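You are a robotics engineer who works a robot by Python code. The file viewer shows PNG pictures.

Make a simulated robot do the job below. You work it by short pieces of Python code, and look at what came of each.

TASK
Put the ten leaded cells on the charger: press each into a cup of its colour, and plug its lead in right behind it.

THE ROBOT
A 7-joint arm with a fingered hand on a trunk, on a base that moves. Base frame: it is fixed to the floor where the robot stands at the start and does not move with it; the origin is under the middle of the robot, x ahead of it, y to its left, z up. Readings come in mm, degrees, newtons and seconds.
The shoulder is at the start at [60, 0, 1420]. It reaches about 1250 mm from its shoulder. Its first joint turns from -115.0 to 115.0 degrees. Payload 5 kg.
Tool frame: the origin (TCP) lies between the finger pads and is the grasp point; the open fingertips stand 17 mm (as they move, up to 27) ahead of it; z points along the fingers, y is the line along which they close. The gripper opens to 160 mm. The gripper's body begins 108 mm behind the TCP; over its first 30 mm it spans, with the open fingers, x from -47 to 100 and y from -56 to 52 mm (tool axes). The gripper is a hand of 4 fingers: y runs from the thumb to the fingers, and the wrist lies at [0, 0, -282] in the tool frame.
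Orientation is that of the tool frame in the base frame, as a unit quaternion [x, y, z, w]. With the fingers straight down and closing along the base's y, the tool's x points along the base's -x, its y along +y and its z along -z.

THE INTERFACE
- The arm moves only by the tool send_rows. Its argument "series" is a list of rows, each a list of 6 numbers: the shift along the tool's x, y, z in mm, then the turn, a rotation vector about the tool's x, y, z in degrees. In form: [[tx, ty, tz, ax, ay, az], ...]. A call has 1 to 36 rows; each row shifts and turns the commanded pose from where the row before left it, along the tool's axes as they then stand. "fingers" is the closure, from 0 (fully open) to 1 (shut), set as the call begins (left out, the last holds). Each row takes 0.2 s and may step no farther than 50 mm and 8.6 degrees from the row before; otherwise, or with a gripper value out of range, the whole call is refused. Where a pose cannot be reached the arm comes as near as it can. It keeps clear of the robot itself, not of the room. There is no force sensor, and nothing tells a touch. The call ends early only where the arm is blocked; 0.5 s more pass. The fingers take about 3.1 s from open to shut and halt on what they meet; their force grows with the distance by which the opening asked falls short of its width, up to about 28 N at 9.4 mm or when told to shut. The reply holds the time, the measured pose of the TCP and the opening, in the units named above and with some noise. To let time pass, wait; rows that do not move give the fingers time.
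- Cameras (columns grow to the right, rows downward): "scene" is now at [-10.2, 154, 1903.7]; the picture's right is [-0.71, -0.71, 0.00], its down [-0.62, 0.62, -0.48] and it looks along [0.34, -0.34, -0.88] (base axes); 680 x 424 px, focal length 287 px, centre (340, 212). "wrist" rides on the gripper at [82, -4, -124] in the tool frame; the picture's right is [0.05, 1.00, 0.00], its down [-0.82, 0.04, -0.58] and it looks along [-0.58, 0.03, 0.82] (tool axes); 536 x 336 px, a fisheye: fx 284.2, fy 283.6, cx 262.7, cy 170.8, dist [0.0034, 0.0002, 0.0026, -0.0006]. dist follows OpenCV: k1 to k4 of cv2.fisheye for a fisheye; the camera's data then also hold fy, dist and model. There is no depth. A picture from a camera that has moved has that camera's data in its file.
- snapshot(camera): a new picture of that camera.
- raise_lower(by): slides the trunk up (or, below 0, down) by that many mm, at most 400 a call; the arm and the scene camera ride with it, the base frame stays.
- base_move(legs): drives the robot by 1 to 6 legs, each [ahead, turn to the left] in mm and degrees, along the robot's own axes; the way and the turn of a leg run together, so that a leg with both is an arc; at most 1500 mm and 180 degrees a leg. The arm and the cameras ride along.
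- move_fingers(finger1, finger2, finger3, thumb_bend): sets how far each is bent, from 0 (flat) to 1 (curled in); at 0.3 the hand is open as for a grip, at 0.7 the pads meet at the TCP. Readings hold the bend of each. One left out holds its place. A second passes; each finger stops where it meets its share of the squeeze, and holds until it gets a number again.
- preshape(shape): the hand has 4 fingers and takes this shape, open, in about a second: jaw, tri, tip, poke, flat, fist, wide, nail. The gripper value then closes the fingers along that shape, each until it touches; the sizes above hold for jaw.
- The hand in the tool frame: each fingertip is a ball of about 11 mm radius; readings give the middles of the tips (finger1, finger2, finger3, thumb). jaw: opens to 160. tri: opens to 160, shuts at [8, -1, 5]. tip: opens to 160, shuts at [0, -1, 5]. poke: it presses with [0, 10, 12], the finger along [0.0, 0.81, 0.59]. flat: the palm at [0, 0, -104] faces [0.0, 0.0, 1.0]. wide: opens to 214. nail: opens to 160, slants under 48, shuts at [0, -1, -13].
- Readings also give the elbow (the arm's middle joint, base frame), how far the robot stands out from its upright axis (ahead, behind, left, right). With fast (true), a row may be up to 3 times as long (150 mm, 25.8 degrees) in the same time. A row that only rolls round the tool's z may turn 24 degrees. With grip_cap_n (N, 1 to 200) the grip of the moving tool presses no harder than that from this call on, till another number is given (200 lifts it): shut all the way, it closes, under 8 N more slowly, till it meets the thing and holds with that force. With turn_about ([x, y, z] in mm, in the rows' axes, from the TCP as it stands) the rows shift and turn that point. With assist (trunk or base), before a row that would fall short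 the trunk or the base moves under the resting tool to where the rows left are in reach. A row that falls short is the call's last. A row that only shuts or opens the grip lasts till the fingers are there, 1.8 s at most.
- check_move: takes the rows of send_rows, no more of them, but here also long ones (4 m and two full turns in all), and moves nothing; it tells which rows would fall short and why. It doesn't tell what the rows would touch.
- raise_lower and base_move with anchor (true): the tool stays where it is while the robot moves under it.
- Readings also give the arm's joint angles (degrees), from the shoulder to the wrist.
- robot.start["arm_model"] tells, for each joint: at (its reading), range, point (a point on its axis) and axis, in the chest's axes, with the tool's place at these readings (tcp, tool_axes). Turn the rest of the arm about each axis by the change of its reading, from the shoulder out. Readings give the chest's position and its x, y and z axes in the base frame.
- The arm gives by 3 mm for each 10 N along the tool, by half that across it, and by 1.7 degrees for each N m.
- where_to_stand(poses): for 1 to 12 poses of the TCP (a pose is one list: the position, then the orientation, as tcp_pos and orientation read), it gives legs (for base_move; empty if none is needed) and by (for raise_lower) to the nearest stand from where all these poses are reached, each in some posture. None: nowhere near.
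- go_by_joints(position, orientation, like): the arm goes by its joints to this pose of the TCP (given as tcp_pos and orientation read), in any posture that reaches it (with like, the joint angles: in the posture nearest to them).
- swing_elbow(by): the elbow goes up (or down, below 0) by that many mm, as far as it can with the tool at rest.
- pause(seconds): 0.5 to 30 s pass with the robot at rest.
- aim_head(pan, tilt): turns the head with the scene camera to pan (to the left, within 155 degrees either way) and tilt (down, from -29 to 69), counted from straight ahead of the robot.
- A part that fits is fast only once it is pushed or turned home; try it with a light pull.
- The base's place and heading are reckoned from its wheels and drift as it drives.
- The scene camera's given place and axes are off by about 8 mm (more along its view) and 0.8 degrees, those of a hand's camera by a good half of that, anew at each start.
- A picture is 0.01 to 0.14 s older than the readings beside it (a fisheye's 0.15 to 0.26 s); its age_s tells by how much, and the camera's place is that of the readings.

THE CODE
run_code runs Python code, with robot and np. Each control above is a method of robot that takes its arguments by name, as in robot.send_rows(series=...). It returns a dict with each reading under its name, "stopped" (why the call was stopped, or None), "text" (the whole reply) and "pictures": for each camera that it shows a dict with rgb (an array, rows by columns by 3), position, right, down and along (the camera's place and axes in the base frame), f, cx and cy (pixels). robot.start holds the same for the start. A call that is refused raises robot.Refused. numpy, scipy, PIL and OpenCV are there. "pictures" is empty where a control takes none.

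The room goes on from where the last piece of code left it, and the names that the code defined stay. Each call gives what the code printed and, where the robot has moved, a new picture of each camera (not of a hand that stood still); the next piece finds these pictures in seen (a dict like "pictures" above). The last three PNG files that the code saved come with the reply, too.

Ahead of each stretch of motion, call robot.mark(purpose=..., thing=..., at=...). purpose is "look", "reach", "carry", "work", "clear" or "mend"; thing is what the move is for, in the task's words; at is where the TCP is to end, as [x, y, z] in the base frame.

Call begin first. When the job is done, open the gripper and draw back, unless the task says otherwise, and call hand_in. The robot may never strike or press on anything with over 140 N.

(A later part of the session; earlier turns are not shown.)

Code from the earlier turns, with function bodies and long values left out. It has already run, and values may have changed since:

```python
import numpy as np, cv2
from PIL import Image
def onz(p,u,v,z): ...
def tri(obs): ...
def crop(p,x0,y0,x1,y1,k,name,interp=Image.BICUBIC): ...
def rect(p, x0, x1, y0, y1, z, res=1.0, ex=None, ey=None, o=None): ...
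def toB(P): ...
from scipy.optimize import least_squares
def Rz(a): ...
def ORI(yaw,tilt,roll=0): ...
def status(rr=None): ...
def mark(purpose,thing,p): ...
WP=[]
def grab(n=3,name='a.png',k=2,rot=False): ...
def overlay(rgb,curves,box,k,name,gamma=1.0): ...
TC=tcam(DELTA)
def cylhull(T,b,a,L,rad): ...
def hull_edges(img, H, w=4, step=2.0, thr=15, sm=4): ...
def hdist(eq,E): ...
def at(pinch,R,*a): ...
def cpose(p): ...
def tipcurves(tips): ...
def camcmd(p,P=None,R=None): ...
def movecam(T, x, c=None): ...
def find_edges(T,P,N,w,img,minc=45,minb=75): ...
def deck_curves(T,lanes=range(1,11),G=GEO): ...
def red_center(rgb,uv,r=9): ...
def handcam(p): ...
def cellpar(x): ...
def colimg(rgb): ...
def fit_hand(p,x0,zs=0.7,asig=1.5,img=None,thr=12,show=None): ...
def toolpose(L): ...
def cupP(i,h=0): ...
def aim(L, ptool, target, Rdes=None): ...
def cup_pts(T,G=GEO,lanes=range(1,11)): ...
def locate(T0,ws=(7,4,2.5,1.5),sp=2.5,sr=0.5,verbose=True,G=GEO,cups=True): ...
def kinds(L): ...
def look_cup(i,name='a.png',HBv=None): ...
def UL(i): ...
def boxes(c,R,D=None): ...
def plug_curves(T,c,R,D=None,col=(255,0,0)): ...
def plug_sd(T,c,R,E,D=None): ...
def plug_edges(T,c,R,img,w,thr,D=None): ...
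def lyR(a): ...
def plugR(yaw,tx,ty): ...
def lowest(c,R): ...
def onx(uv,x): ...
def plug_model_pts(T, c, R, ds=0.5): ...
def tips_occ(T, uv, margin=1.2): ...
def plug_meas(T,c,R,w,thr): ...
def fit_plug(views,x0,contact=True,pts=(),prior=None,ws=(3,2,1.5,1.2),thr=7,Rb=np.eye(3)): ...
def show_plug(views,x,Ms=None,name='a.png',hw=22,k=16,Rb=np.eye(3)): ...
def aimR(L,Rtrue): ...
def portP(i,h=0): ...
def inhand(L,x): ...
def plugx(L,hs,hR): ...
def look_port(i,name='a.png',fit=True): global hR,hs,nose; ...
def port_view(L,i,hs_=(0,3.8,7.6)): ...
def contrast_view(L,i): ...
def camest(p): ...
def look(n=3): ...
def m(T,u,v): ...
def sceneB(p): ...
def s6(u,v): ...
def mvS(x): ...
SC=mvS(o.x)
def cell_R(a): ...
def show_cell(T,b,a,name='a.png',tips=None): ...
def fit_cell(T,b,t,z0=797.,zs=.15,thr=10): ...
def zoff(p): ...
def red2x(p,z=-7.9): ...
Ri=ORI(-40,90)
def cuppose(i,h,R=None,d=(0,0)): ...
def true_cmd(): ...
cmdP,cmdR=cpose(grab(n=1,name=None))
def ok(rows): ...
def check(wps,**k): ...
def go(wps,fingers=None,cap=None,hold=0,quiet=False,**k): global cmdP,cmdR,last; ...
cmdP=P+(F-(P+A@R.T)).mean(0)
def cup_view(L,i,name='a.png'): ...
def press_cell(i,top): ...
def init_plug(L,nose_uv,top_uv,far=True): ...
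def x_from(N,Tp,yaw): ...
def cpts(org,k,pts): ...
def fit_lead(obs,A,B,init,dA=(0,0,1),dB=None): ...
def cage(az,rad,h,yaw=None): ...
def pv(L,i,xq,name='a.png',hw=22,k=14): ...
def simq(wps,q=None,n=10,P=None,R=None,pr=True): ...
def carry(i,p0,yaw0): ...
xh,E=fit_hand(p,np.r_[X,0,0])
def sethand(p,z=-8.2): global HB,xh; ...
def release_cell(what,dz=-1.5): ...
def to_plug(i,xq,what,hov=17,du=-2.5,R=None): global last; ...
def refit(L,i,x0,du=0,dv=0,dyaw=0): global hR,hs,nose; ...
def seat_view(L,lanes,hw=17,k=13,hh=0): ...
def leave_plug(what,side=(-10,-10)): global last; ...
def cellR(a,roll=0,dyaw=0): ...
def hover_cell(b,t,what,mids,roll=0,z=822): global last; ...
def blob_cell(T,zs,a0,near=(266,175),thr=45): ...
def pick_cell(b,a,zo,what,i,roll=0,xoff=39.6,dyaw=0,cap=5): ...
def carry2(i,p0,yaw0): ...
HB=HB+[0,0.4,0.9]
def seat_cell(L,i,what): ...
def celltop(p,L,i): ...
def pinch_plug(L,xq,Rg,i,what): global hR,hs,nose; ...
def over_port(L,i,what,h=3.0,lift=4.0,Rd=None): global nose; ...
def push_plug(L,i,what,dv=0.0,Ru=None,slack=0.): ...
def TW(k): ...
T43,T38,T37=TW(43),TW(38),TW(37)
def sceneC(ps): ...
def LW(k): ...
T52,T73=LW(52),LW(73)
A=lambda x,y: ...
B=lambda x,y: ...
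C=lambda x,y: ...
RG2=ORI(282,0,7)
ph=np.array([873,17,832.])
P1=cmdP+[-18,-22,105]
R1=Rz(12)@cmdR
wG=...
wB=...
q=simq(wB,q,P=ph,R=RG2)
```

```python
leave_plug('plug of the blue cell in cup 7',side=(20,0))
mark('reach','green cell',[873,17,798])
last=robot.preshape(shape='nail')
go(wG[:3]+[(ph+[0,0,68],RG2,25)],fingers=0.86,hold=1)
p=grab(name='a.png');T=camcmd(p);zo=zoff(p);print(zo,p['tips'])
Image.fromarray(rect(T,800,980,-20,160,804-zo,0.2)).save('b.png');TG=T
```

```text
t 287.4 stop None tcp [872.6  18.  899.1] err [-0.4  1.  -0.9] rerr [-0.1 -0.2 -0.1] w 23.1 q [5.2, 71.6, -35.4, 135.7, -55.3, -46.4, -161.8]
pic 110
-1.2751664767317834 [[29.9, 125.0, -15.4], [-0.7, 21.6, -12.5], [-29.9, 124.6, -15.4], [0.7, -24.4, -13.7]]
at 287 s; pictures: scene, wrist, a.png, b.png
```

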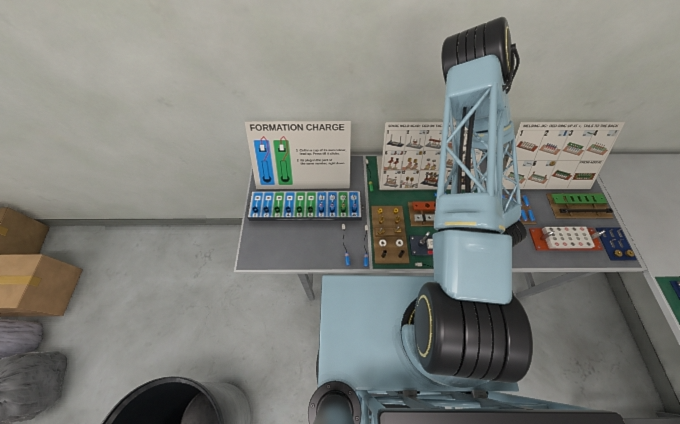

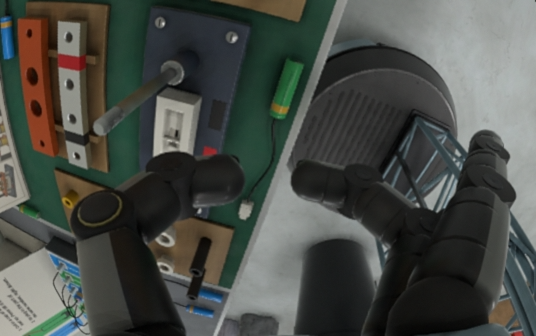

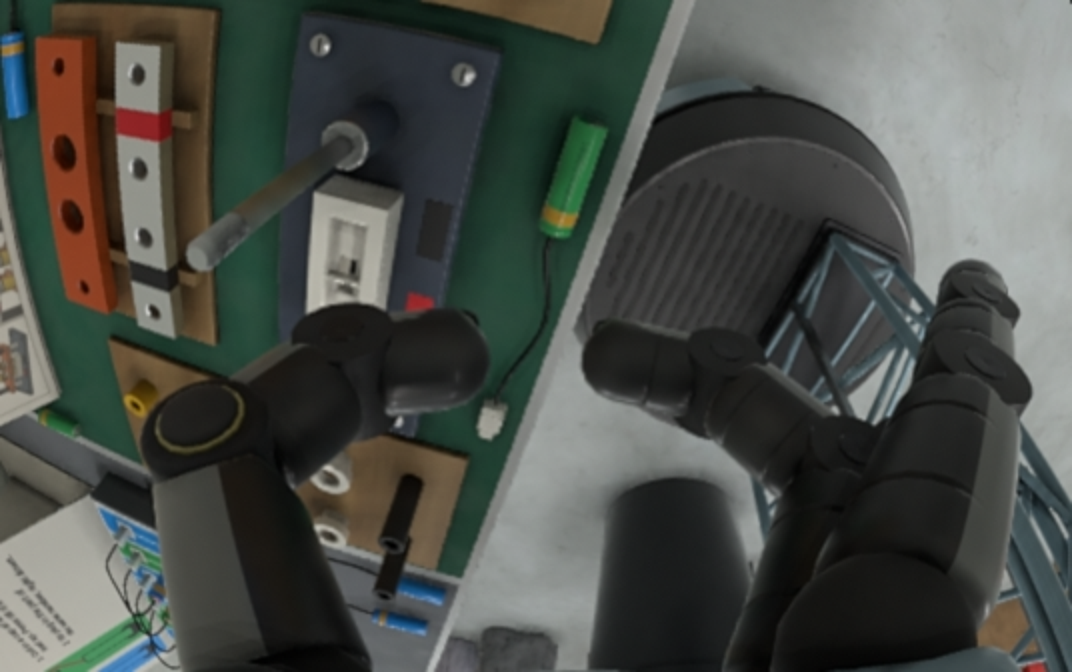

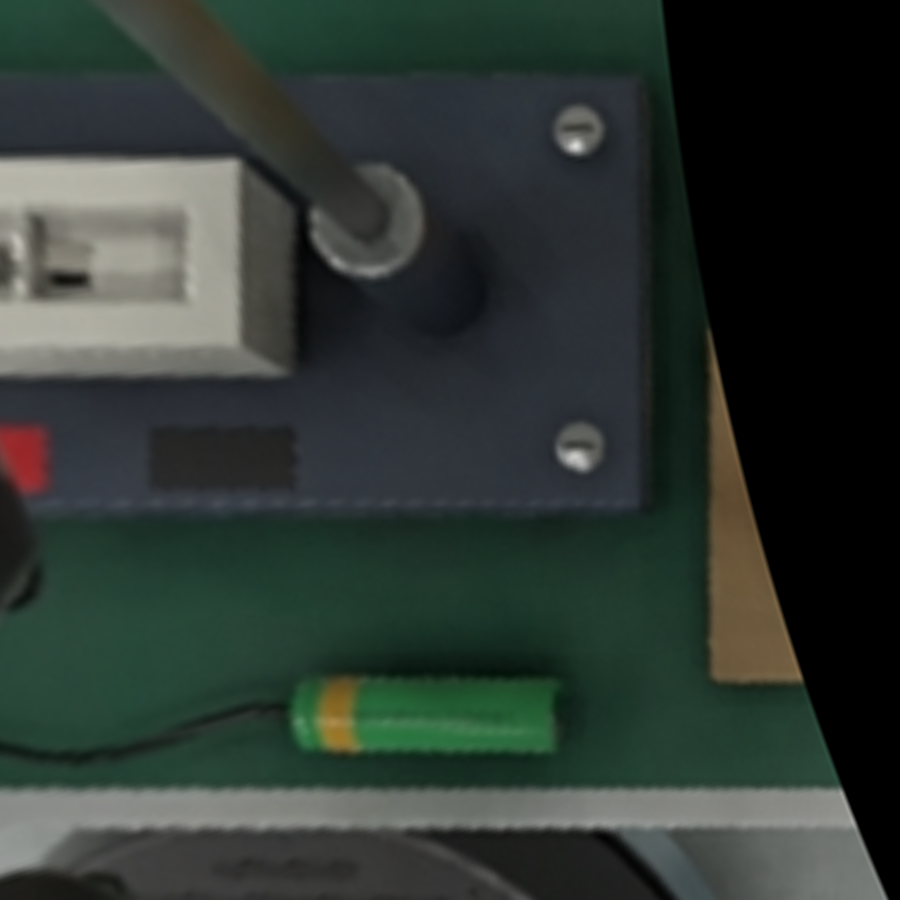

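```python
go([(np.array([869,16,850.]),RG2,25),(np.array([869,16,822.]),RG2,15)],hold=1)
p=grab(name=None);T=camcmd(p);zo=zoff(p);print(zo,p['tips'])
b,a,zs=fit_cell(T,[860,17,804],[909,17,804],797-zo)
overlay(T['rgb'],[cylhull(T,b,a,48.6,7)[0]]+tipcurves(p['tips']),(130,20,370,230),4,'a.png',0.7)
Image.fromarray(rect(T,830,930,-15,75,804-zo,0.12)).save('b.png')
```

```text
t 288.9 stop None tcp [869.6  17.  821.2] err [ 0.6  1.  -0.8] rerr [-0.1 -0.2 -0.1] w 23.1 q [-0.8, 85.0, -37.0, 130.1, -49.6, -54.5, -156.6]
pic 111
-0.17886163254900111 [[29.9, 125.0, -15.4], [-0.7, 21.6, -12.5], [-29.9, 124.6, -15.4], [0.7, -24.4, -13.7]]
cell bottom [865.1  17.6 804.2] dir -0.3 surface 797.2 n 66 med 0.09
at 289 s; pictures: scene, wrist, a.png, b.png
```

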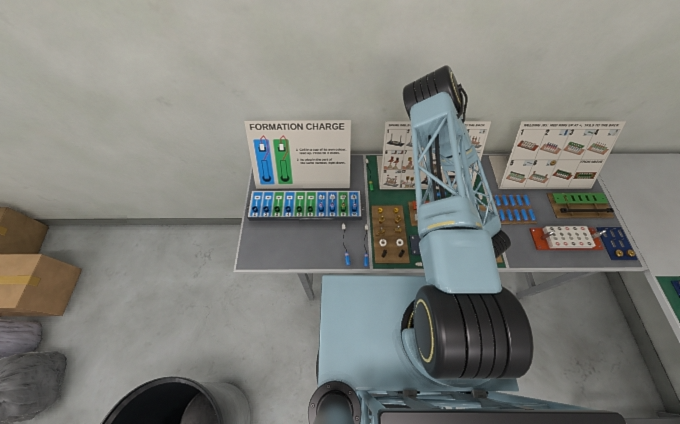

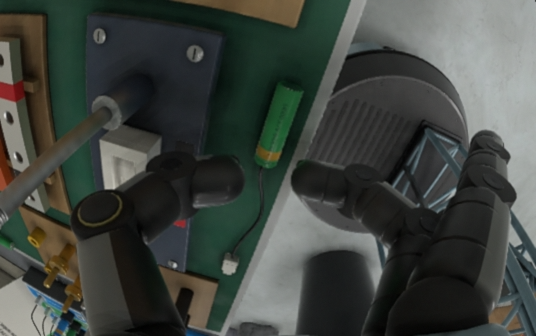

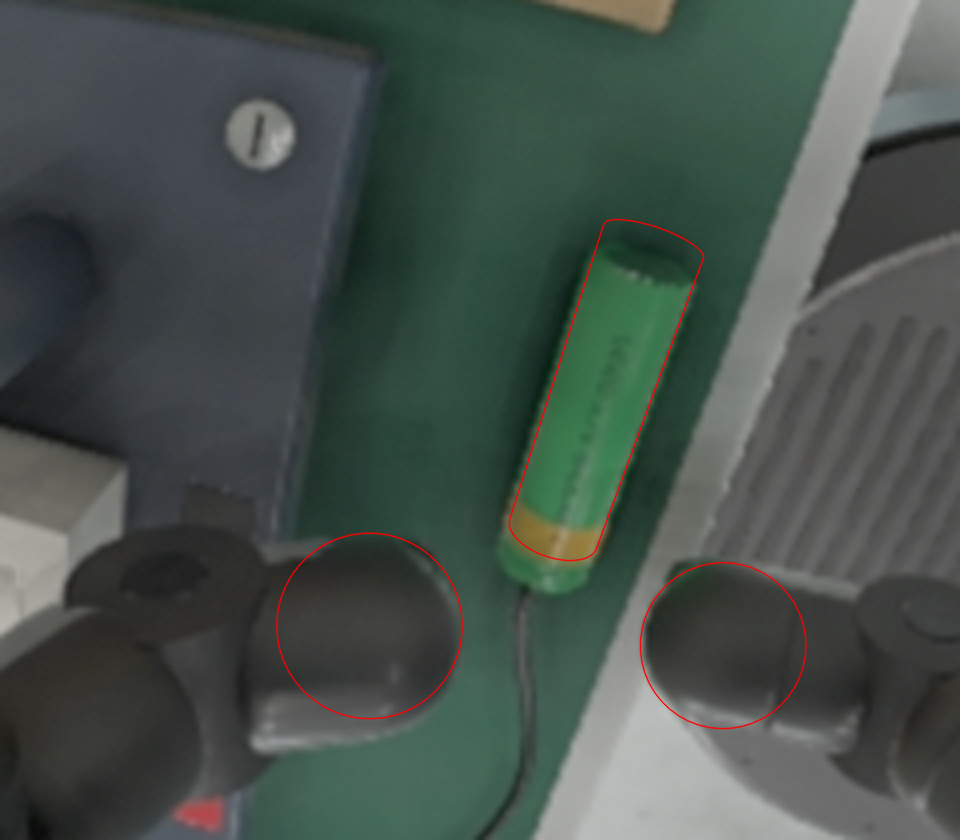

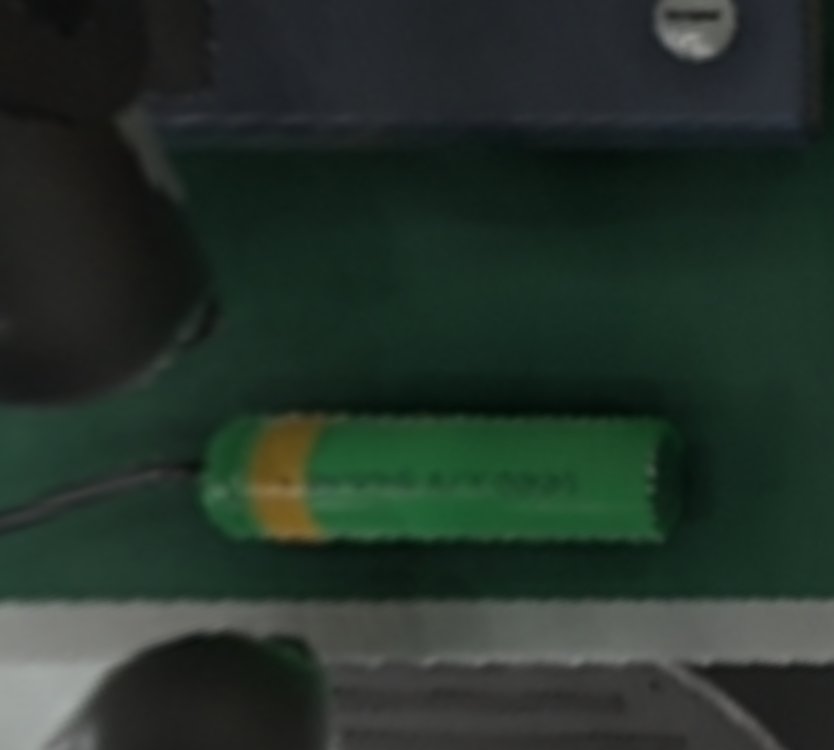

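```python
pk=np.array([870.5,17.6,804.2])-RG2@np.array([0,-1.2,-7]);pk[2]=797.6;print(pk)
mark('reach','green cell',pk)
go([(pk+[0,0,11],RG2,8),(pk,RG2,4)],hold=1)
p=grab(name=None);a1=overlay(p['rgb'],[],(150,60,370,230),4,None,0.7)
go([],fingers=1.0,cap=5,hold=6);print(last['fingertips'])
mark('carry','green cell',[250,60,798])
go([(pk+[0,0,16],RG2,6)],quiet=True)
go([(pk+[0,0,36],RG2,12)],cap=12,hold=1)
p=grab(name=None);print(p['tips'])
Image.fromarray(np.vstack([a1,overlay(p['rgb'],[],(150,60,370,230),4,None,0.7)])).save('a.png')
```

```text
[870.6  17.3 797.6]
t 290.2 stop None tcp [872.5  16.3 799.3] err [ 2.  -1.   1.7] rerr [ 0.3 -0.2  0. ] w 23.8 q [-0.3, 87.4, -36.0, 128.0, -47.9, -54.7, -156.8]
pic 112
t 292.4 stop None tcp [871.6  17.6 799.8] err [1.1 0.4 2.2] rerr [ 0.4 -0.1  0. ] w 9.4 q [-0.3, 87.5, -36.0, 127.9, -47.8, -54.9, -156.9]
[[29.8, 101.4, 2.2], [0.9, 13.0, -13.4], [-29.1, 100.7, 2.0], [0.3, -19.0, -13.7]]
t 295.0 stop None tcp [870.7  16.6 832.1] err [ 0.1 -0.6 -1.5] rerr [-0.1 -0.2  0.1] w 5.4 q [-1.1, 84.1, -37.8, 130.9, -50.6, -54.7, -156.2]
pic 113
[[29.4, 95.9, 3.8], [-0.6, 12.0, -11.8], [-30.2, 96.0, 4.0], [0.2, -17.3, -14.5]]
at 295 s; pictures: scene, wrist, a.png
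```

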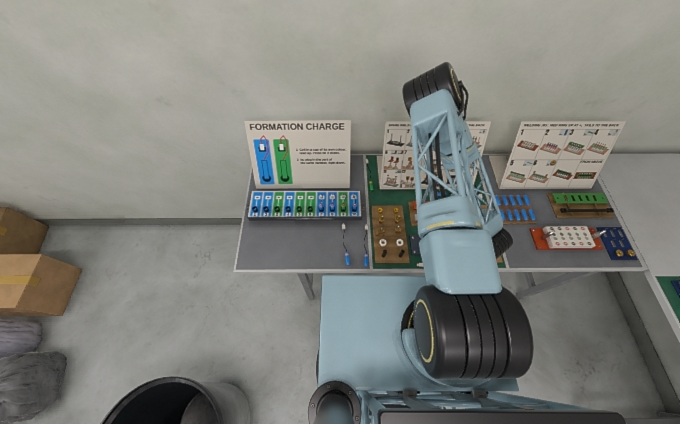

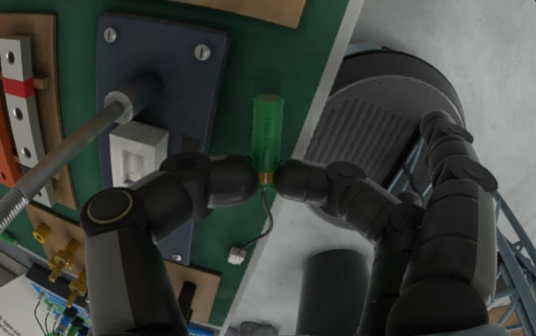

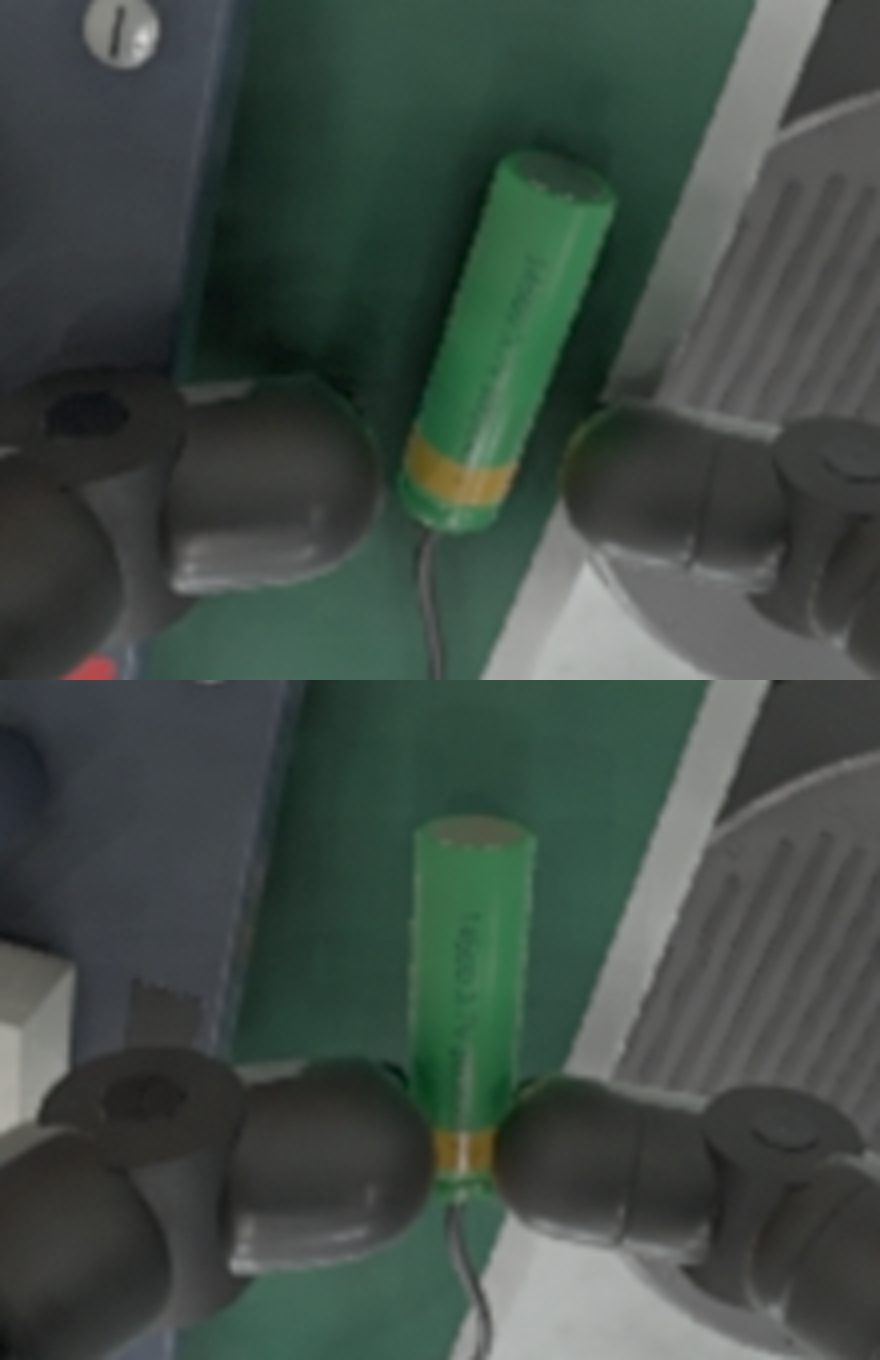

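```python
wB=[(np.array([864,15,885.]),ORI(282,0,4),30),(np.array([840,14,958.]),ORI(276,0,-8),35),(np.array([700,16,966.]),ORI(265,0,-20)),(np.array([520,50,958.]),ORI(235,0,-12)),(np.array([340,112,935.]),ORI(195,0,-2)),(np.array([262,118,900.]),ORI(183,0),30),(np.array([255,72,835.]),ORI(183,0),25),(np.array([255,60,808.]),ORI(183,0),12)]
if check(wB):
    mark('carry','green cell',[255,60,798])
    go(wB,hold=1)
    p=grab(name='a.png');print(p['tips'],zoff(p))
```

```text
26 every row is in reach
t 300.8 stop None tcp [256.1  61.1 809.3] err [1.1 1.1 1.3] rerr [ 0.   1.7 -0.1] w 5.2 q [-62.4, 71.4, -15.5, 114.7, -67.1, -17.0, 29.8]
pic 114
[[30.3, 93.6, 3.7], [-0.6, 12.0, -11.8], [-30.1, 93.2, 3.8], [0.2, -17.3, -14.5]] 1.60241432693374
at 301 s; pictures: scene, wrist, a.png
```

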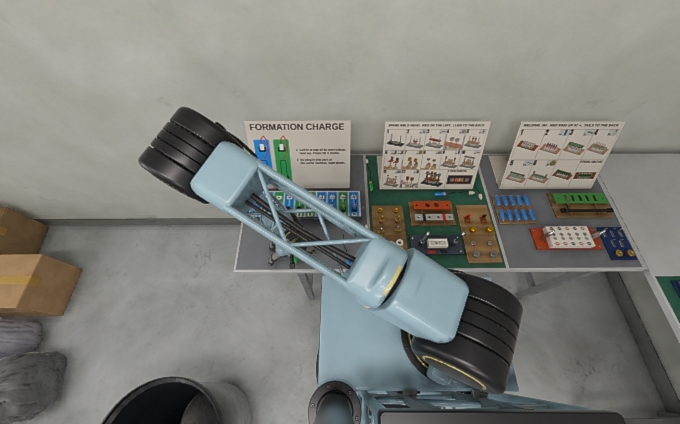

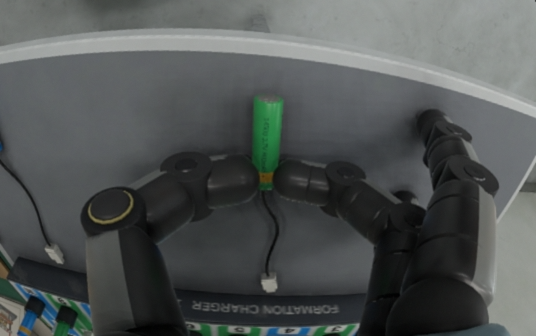

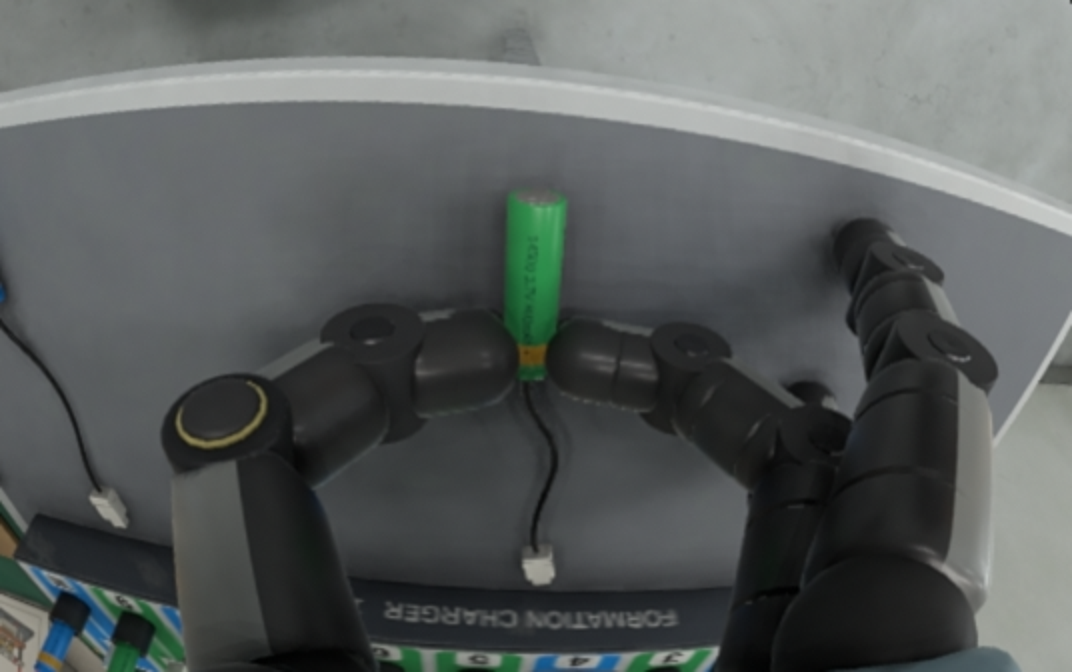

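```python
Rs=ORI(183,0,-8)
go([(np.array([255,60,806.]),ORI(183,0,-5),6),(np.array([255,60,800.]),Rs,3)],hold=1,rstep=4)
mark('clear','green cell',[255,60,824])
go([],fingers=0.85,cap=200,hold=2,quiet=True)
go([(np.array([255,60,812.]),ORI(183,0,-4),8),(np.array([255,60,824.]),ORI(190,0,0),10)],quiet=True)
mark('reach','green cell',[255,60,798])
rows=[[0,0,0,0,0,-(363-190)/8]]*8
g,t=ok(rows);print(g,t)
if g:
    last=robot.send_rows(series=rows+[[0]*6]);cmdR=ORI(363,0,0);status()
    p=grab(name=None);T=camcmd(p);zo=zoff(p);print(zo,p['tips'])
    b0,t0=blob_cell(T,797-zo,np.array([0,1,0]));b,a,zs=fit_cell(T,b0,t0,797-zo);show_cell(T,b,a,'a.png',p['tips'])
```

```text
t 301.8 stop None tcp [256.   60.1 802.1] err [1.  0.1 2.1] rerr [ 0.4 -0.1 -0.1] w 8.0 q [-65.0, 74.0, -20.0, 116.5, -56.1, -28.5, 20.5]
True every row is in reach
t 307.0 stop None tcp [255.4  58.9 822.5] err [ 0.4 -1.1 -1.5] rerr [ 0.1 -0.4  0.6] w 25.6 q [-89.4, 84.6, -42.9, 114.9, -72.1, -45.3, -124.9]
pic 115
-2.1364304237188207 [[29.9, 121.9, -12.7], [-0.5, 22.6, -12.4], [-29.9, 125.5, -14.8], [-0.1, -25.4, -14.2]]
cell bottom [261.3  18.  806.2] dir 98.5 surface 799.2 n 131 med 0.23
at 307 s; pictures: scene, wrist, a.png
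```

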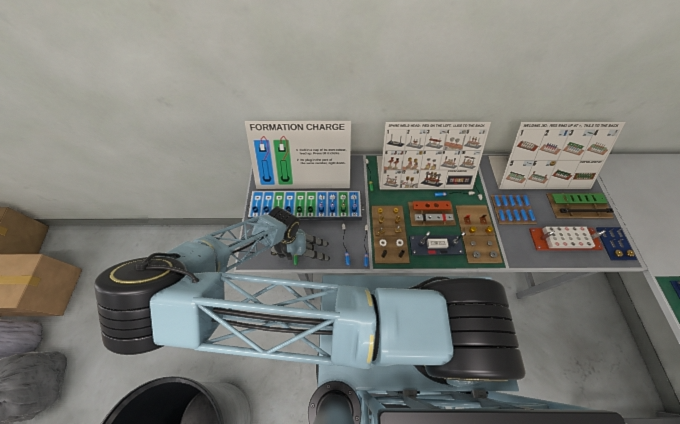

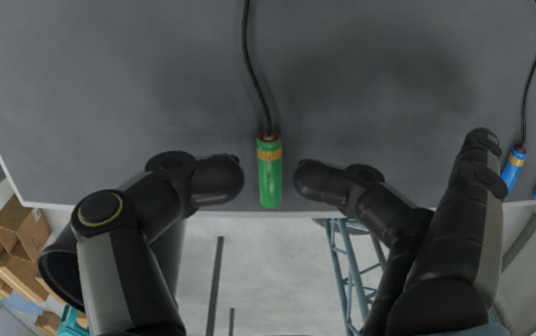

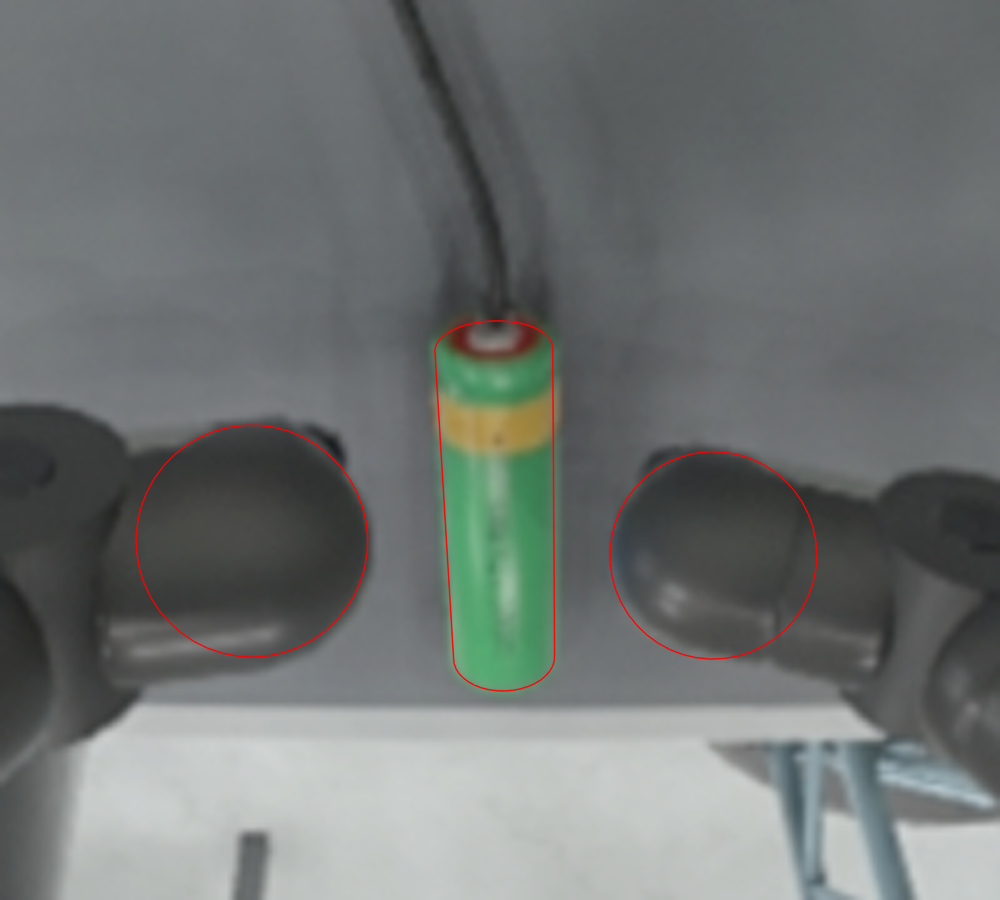

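```python
def pick_cell(b,a,what,i,roll=0,xoff=39.6,dyaw=0,cap=5,z=797.2,Rc=None):
    Rc=cellR(a,roll,dyaw) if Rc is None else Rc
    pk=b+xoff*a-Rc@np.array([0,-1.2,-7]);pk[2]=z
    mark('reach',what,pk)
    go([(pk+[0,0,11],Rc,9),(pk,Rc,4.5)],hold=1)
    go([],fingers=1.0,cap=cap,hold=6)
    print(last['fingertips'])
    mark('carry',what,cuppose(i,0)[0])
    go([(pk+[0,0,16],Rc,6)],quiet=True)
    go([(pk+[0,3,42],Rc,13)],cap=22,hold=1)
    p=grab(name=None);print(p['tips'],last['width']);sethand(p)
    overlay(p['rgb'],[cylhull(TC,*cellpar(xh))[0]]+tipcurves(p['tips']),(190,90,350,250),6,'a.png',0.7)
    return pk,Rc,p
pk,Rc,p=pick_cell(b,a,'green cell',6,dyaw=-3)
def carry3(i,yaw0,s=-46):
    c=cuppose(i,60)[0];P=cmdP;y=-40-s
    return [(P*.85+c*.15+[0,0,45],ORI(yaw0*0.7+y*.2,3,s*.35)),(P*.55+c*.45+[0,0,85],ORI(yaw0*0.2+y*.5,18,s*.85)),(P*.22+c*.78+[0,0,62],ORI(y-6,50,s)),(c+[0,-5,20],ORI(y-4,78,s+3)),(c+[0,0,-15],Ri,20)]
cw=carry3(6,5,-46);check(cw);simq(cw);
```

```text
t 308.6 stop None tcp [258.1  56.7 797.6] err [ 1.5 -0.5  0.4] rerr [ 0.2 -0.3 -0.1] w 22.4 q [-89.3, 86.9, -42.1, 113.6, -70.0, -45.2, -127.6]
t 310.5 stop None tcp [260.   56.2 798.3] err [ 3.4 -1.1  1.1] rerr [ 0.4 -1.6 -0.1] w 9.7 q [-89.7, 86.8, -42.2, 113.3, -71.7, -44.3, -125.8]
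[[30.3, 116.1, -6.9], [0.3, 14.3, -11.5], [-30.5, 114.9, -6.6], [-0.8, -19.4, -14.6]]
t 312.7 stop None tcp [257.3  59.  836.2] err [ 0.7 -1.2 -3. ] rerr [ 0.2 -0.3 -0.2] w 7.5 q [-90.2, 83.8, -44.2, 116.2, -72.7, -46.3, -126.8]
pic 116
[[29.9, 95.5, 4.2], [0.0, 12.2, -12.8], [-29.6, 95.3, 4.0], [-0.3, -16.1, -15.0]] 7.5
HB [-38.5  -1.6  -8.2]
15 every row is in reach
[-97.0, 85.0, -54.0, 112.0, -100.0, -47.0, -99.0] 0.0
[-106.0, 98.0, -68.0, 103.0, -122.0, -57.0, -69.0] 0.0
[-110.0, 116.0, -76.0, 97.0, -126.0, -59.0, -37.0] 0.0
[-112.0, 122.0, -69.0, 93.0, -148.0, -48.0, 5.0] 0.0
[-112.0, 130.0, -70.0, 85.0, -154.0, -54.0, 23.0] 0.0
at 313 s; pictures: scene, wrist, a.png
```

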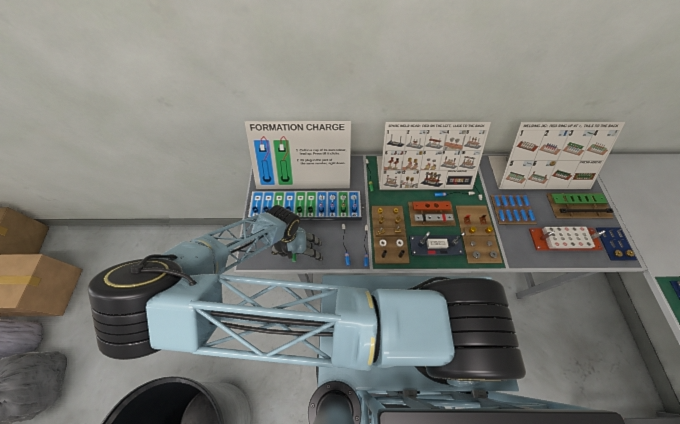

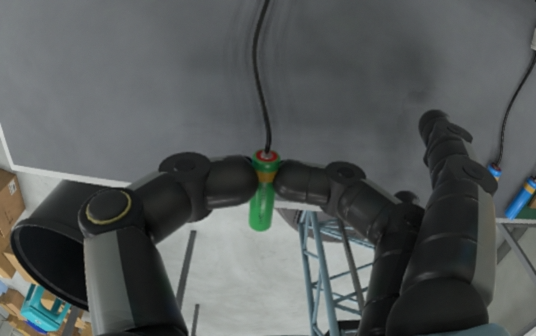

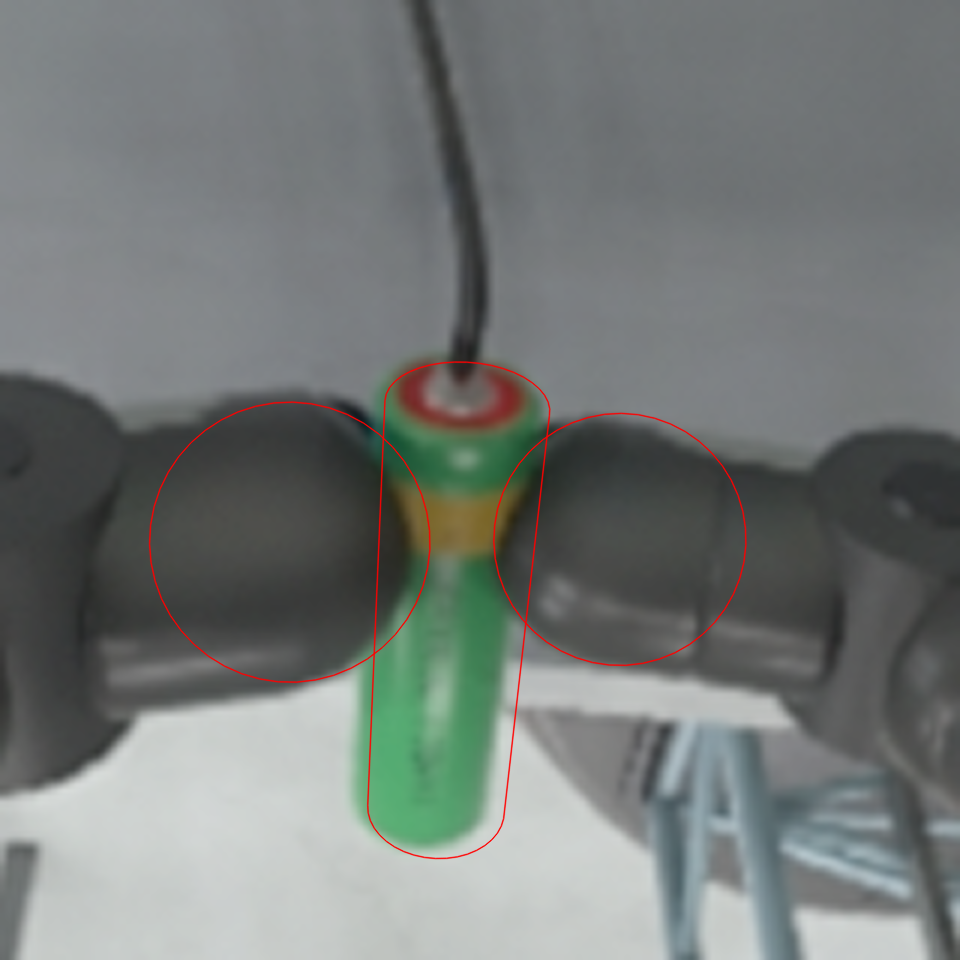

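```python
print(toB(last['elbow']))
last=robot.swing_elbow(by=400);print(last['text'][:200]);status();print(toB(last['elbow']))
cw=carry3(6,5,-46);check(cw);simq(cw);
```

```text
[ 119.7 -239.9 1444.9]
clock: 315.5
tcp_pos: [769.1, 80.5, 836.2]
orientation: [0.878, -0.479, -0.002, 0.0]
width: 7.0
shape: nail
bend: [0.26, 0.74, 0.26, 0.87]
fingertips: [[30.0, 95.2, 4.0], [0.0, 12.2, -12.8], [-29.6, 9
t 315.5 stop None tcp [256.2  58.9 836.2] err [-0.4 -1.3 -3. ] rerr [-0.2 -0.1  0. ] w 7.0 q [-53.6, 66.7, -5.7, 116.2, -63.4, -6.0, -162.0]
[ 246.8   13.5 1578.3]
15 every row is in reach
[-44.0, 62.0, 9.0, 112.0, -56.0, 27.0, -171.0] 0.0
[-54.0, 63.0, 3.0, 103.0, -51.0, 52.0, -166.0] 0.0
[-67.0, 72.0, -11.0, 98.0, -55.0, 60.0, -138.0] 0.0
[-77.0, 85.0, -22.0, 93.0, -60.0, 63.0, -110.0] 0.0
[-79.0, 95.0, -24.0, 85.0, -58.0, 69.0, -102.0] 0.0
at 315 s; pictures: scene, wrist
```

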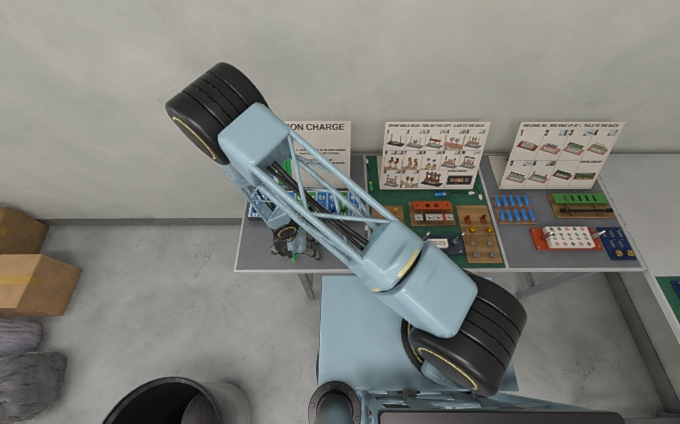

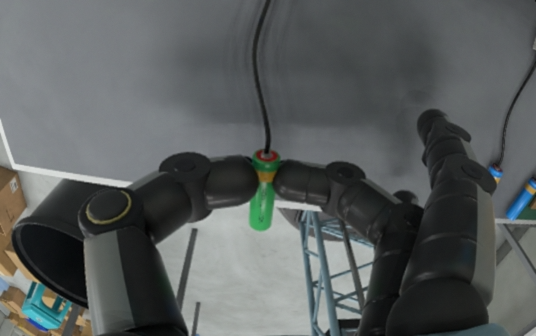

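```python
cw=carry3(6,-5,-46)
mark('carry','green cell',cuppose(6,0)[0])
go(cw,hold=2)
p,L=look();sethand(p);cup_view(L,6)
def fit_bottom(p,show=True):
    # free y,z of the cell's lower end; the top stays
    global xh,HB
    T=handcam(p);f=p['rgb'].astype(float);x=xh.copy()
    img=f.max(2)
    for w in(4,2.5,2):
        E=hull_edges(img,cylhull(T,*cellpar(x))[0],w=w,step=1.0,thr=10);E=E[E[:,1]>198]
        g=lambda y:np.r_[hdist(cylhull(T,*cellpar(np.r_[x[:3],y]))[1],E)/.6,y/4]
        o=least_squares(g,x[3:],loss='cauchy');x[3:]=o.x
    xh=x;HB=cellpar(x)[0];print('HB',HB,'ang',x[3:],'n',len(E))
```

```text
t 319.3 stop None tcp [314.8 251.5 915.4] err [-1.7 -1.  -2.7] rerr [-0.2 -0.5 -0. ] w 5.6 q [-73.5, 93.3, -17.8, 84.6, -65.1, 74.6, -99.5]
pic 117
locate n 441 inl 414 med 0.20 x [0.37, -1.19, 1.4, -0.35, -0.0, -0.05]
HB [-37.6  -1.3  -8.2]
bottom rel cup [-0.5 -3.4 44. ] axis [-0.0, 0.006, 1.0] tips [-0.8, 11.8, -12.2] [0.0, -15.9, -14.7]
at 320 s; pictures: scene, wrist, a.png
```

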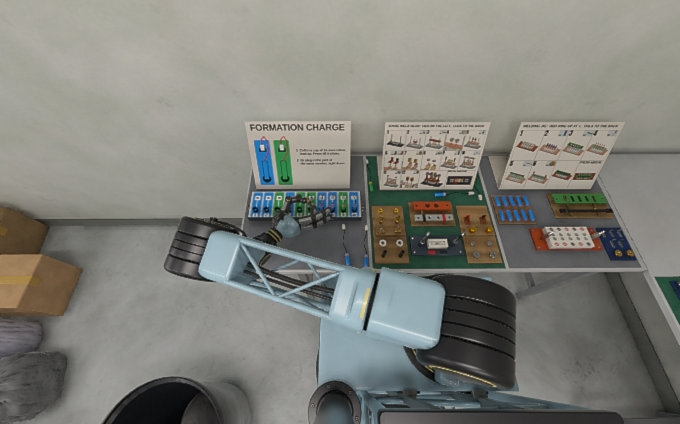

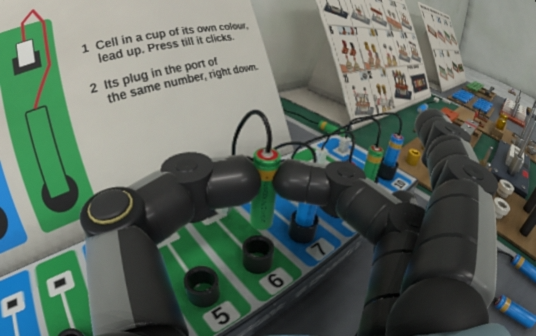

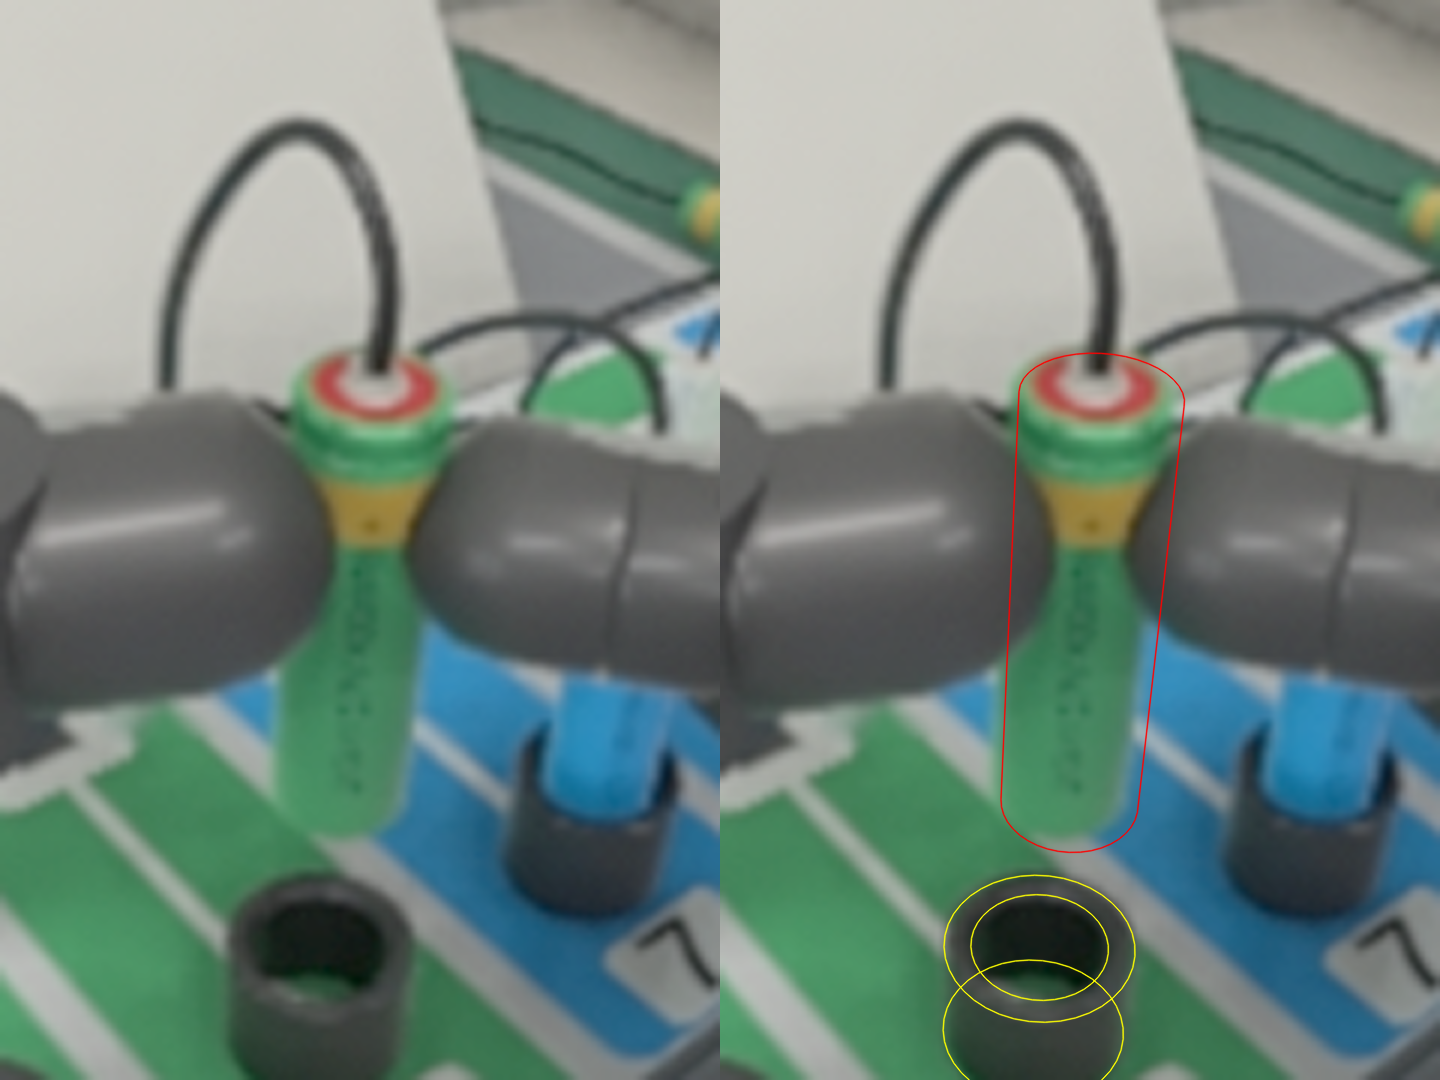

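```python
xh[1]-=0.4;xh[3:]=[1.06,-1.4];HB=cellpar(xh)[0]
w=aim(L,HB,cupP(6,20),Ri)
go([w+(12,)],hold=2)
p,L=look();print(HB);fit_bottom(p);cup_view(L,6);
```

```text
t 321.2 stop None tcp [316.6 251.4 893.1] err [-0.6 -2.8 -1.4] rerr [-0.3 -0.4  0.1] w 5.6 q [-72.9, 95.9, -17.5, 81.5, -64.8, 75.0, -99.8]
pic 118
locate n 425 inl 390 med 0.20 x [0.5, -0.63, 1.48, -0.23, -0.05, -0.11]
[-38.   -2.6  -7. ]
HB [-38.   -2.7  -6.7] ang [ 1.1 -1.8] n 48
bottom rel cup [ 1.2  0.5 20.6] axis [-0.001, 0.004, 1.0] tips [-0.8, 11.8, -12.2] [0.0, -15.9, -14.7]
at 321 s; pictures: scene, wrist, a.png
```

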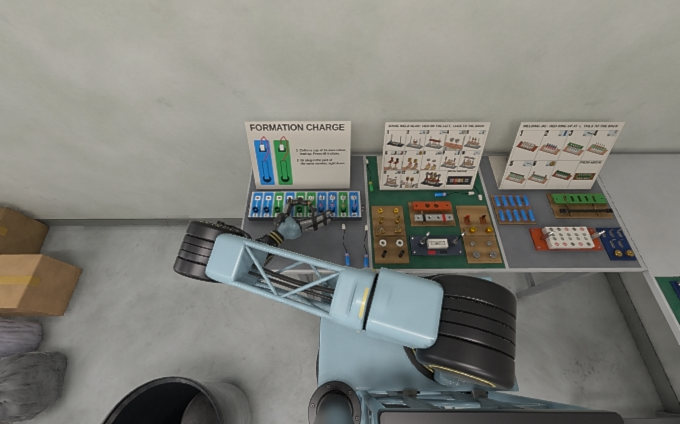

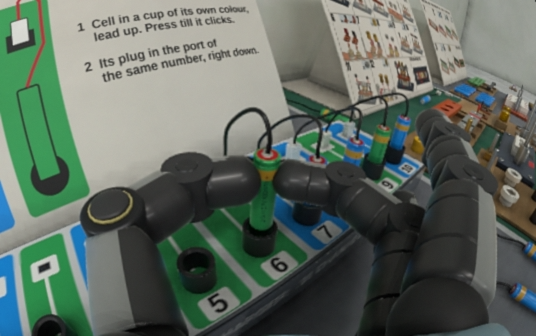

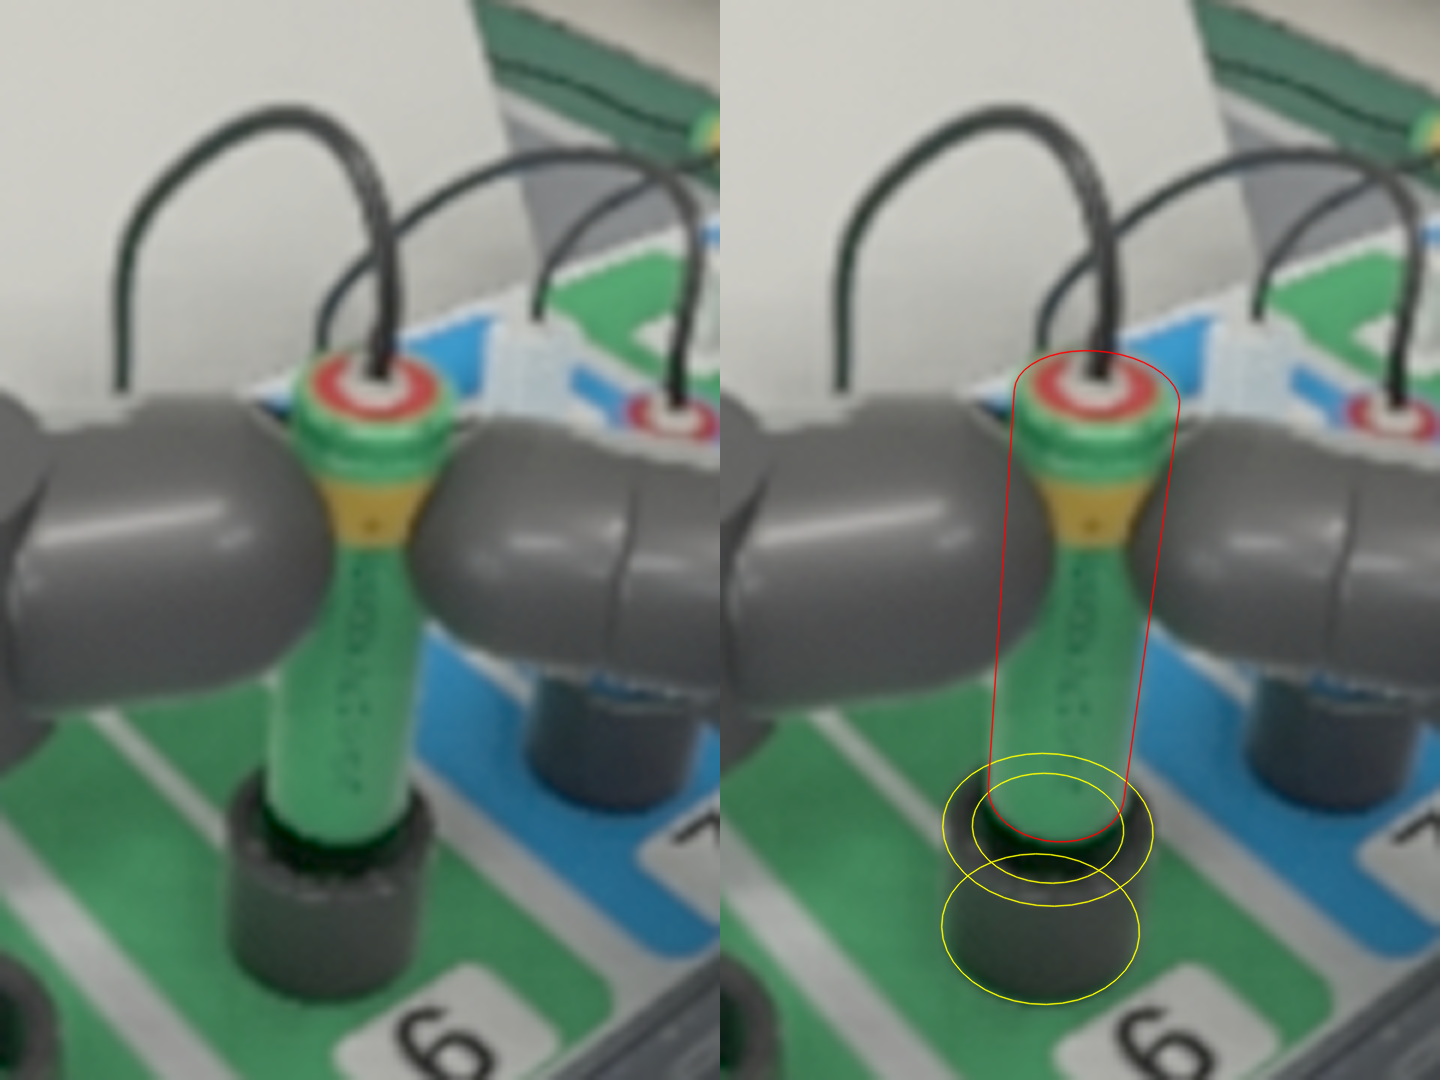

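```python
def seat_cell(L,i,what,g=0.75):
    P,R=toolpose(L);e=(P+R@HB-cupP(i))*[1,1,0]*(1-g)
    w=aim(L,HB,cupP(i,18.5)+e,Ri);w2=aim(L,HB,cupP(i,11)+e,Ri)
    mark('work',what,w2[0]+[0,0,-11])
    go([w+(2,),w2+(3,)],hold=1,quiet=True)
    p,L=look();t=celltop(p,L,i);a=cup_view(L,i,None)
    if not(t[2]<63.5) or np.hypot(*t[:2])>1.8:
        Image.fromarray(a).save('a.png');print('NOT ENTERED?');return p,L
    go([(cmdP+[0,0,-(t[2]-48.6)-3.5],cmdR,3.5)],hold=1)
    p,L=look();t1=celltop(p,L,i);a=cup_view(L,i,None);h1=toolpose(L)[0][2];dz=(p['tcp'][0][2]+cpose(p)[0][2])/2-cmdP[2]
    if not(t1[2]<49.9):
        Image.fromarray(a).save('a.png');print('NOT HOME?');return p,L
    go([(cmdP+[0,0,dz+3.0],cmdR,3)],hold=1)
    p,L=look();t2=celltop(p,L,i);b=cup_view(L,i,None);print('hand rose',round(toolpose(L)[0][2]-h1,1))
    Image.fromarray(np.hstack([a[:,:720],b[:,:720]])).save('a.png')
    return p,L
p,L=seat_cell(L,6,'green cell');LA=L
```

```text
pic 119
locate n 434 inl 392 med 0.20 x [0.83, -1.05, 2.09, -0.31, -0.02, -0.05]
red [267.3 154.8] top rel cup [ 0.8 -0.7 59.8]
bottom rel cup [ 0.5  0.2 10.9] axis [-0.0, 0.005, 1.0] tips [-0.8, 11.8, -12.2] [0.0, -15.9, -14.7]
t 324.6 stop None tcp [316.4 252.9 870.3] err [ 0.1 -0.9  0.1] rerr [-0.2 -0.2  0.1] w 5.4 q [-63.7, 96.4, -6.8, 78.6, -76.1, 84.6, -96.9]
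pic 120
locate n 384 inl 344 med 0.19 x [-0.42, -0.54, 2.51, -0.17, 0.07, -0.04]
red [267.4 154.1] top rel cup [ 0.5 -0.5 49. ]
bottom rel cup [ 0.3  0.8 -0.4] axis [0.001, 0.003, 1.0] tips [-0.8, 11.8, -12.2] [0.0, -15.9, -14.7]
t 325.1 stop None tcp [316.4 252.9 870.5] err [ 0.1 -0.9 -2.2] rerr [-0.4 -0.3 -0. ] w 5.4 q [-63.7, 96.2, -6.8, 78.8, -76.1, 84.5, -96.8]
pic 121
locate n 390 inl 354 med 0.20 x [-0.44, -0.44, 1.39, -0.25, 0.09, -0.01]
red [267.5 153.9] top rel cup [ 0.5 -0.4 48.3]
bottom rel cup [ 0.3  0.8 -1.4] axis [0.002, 0.004, 1.0] tips [-0.8, 11.8, -12.2] [0.0, -15.9, -14.7]
hand rose -0.9
at 325 s; pictures: scene, wrist, a.png
```

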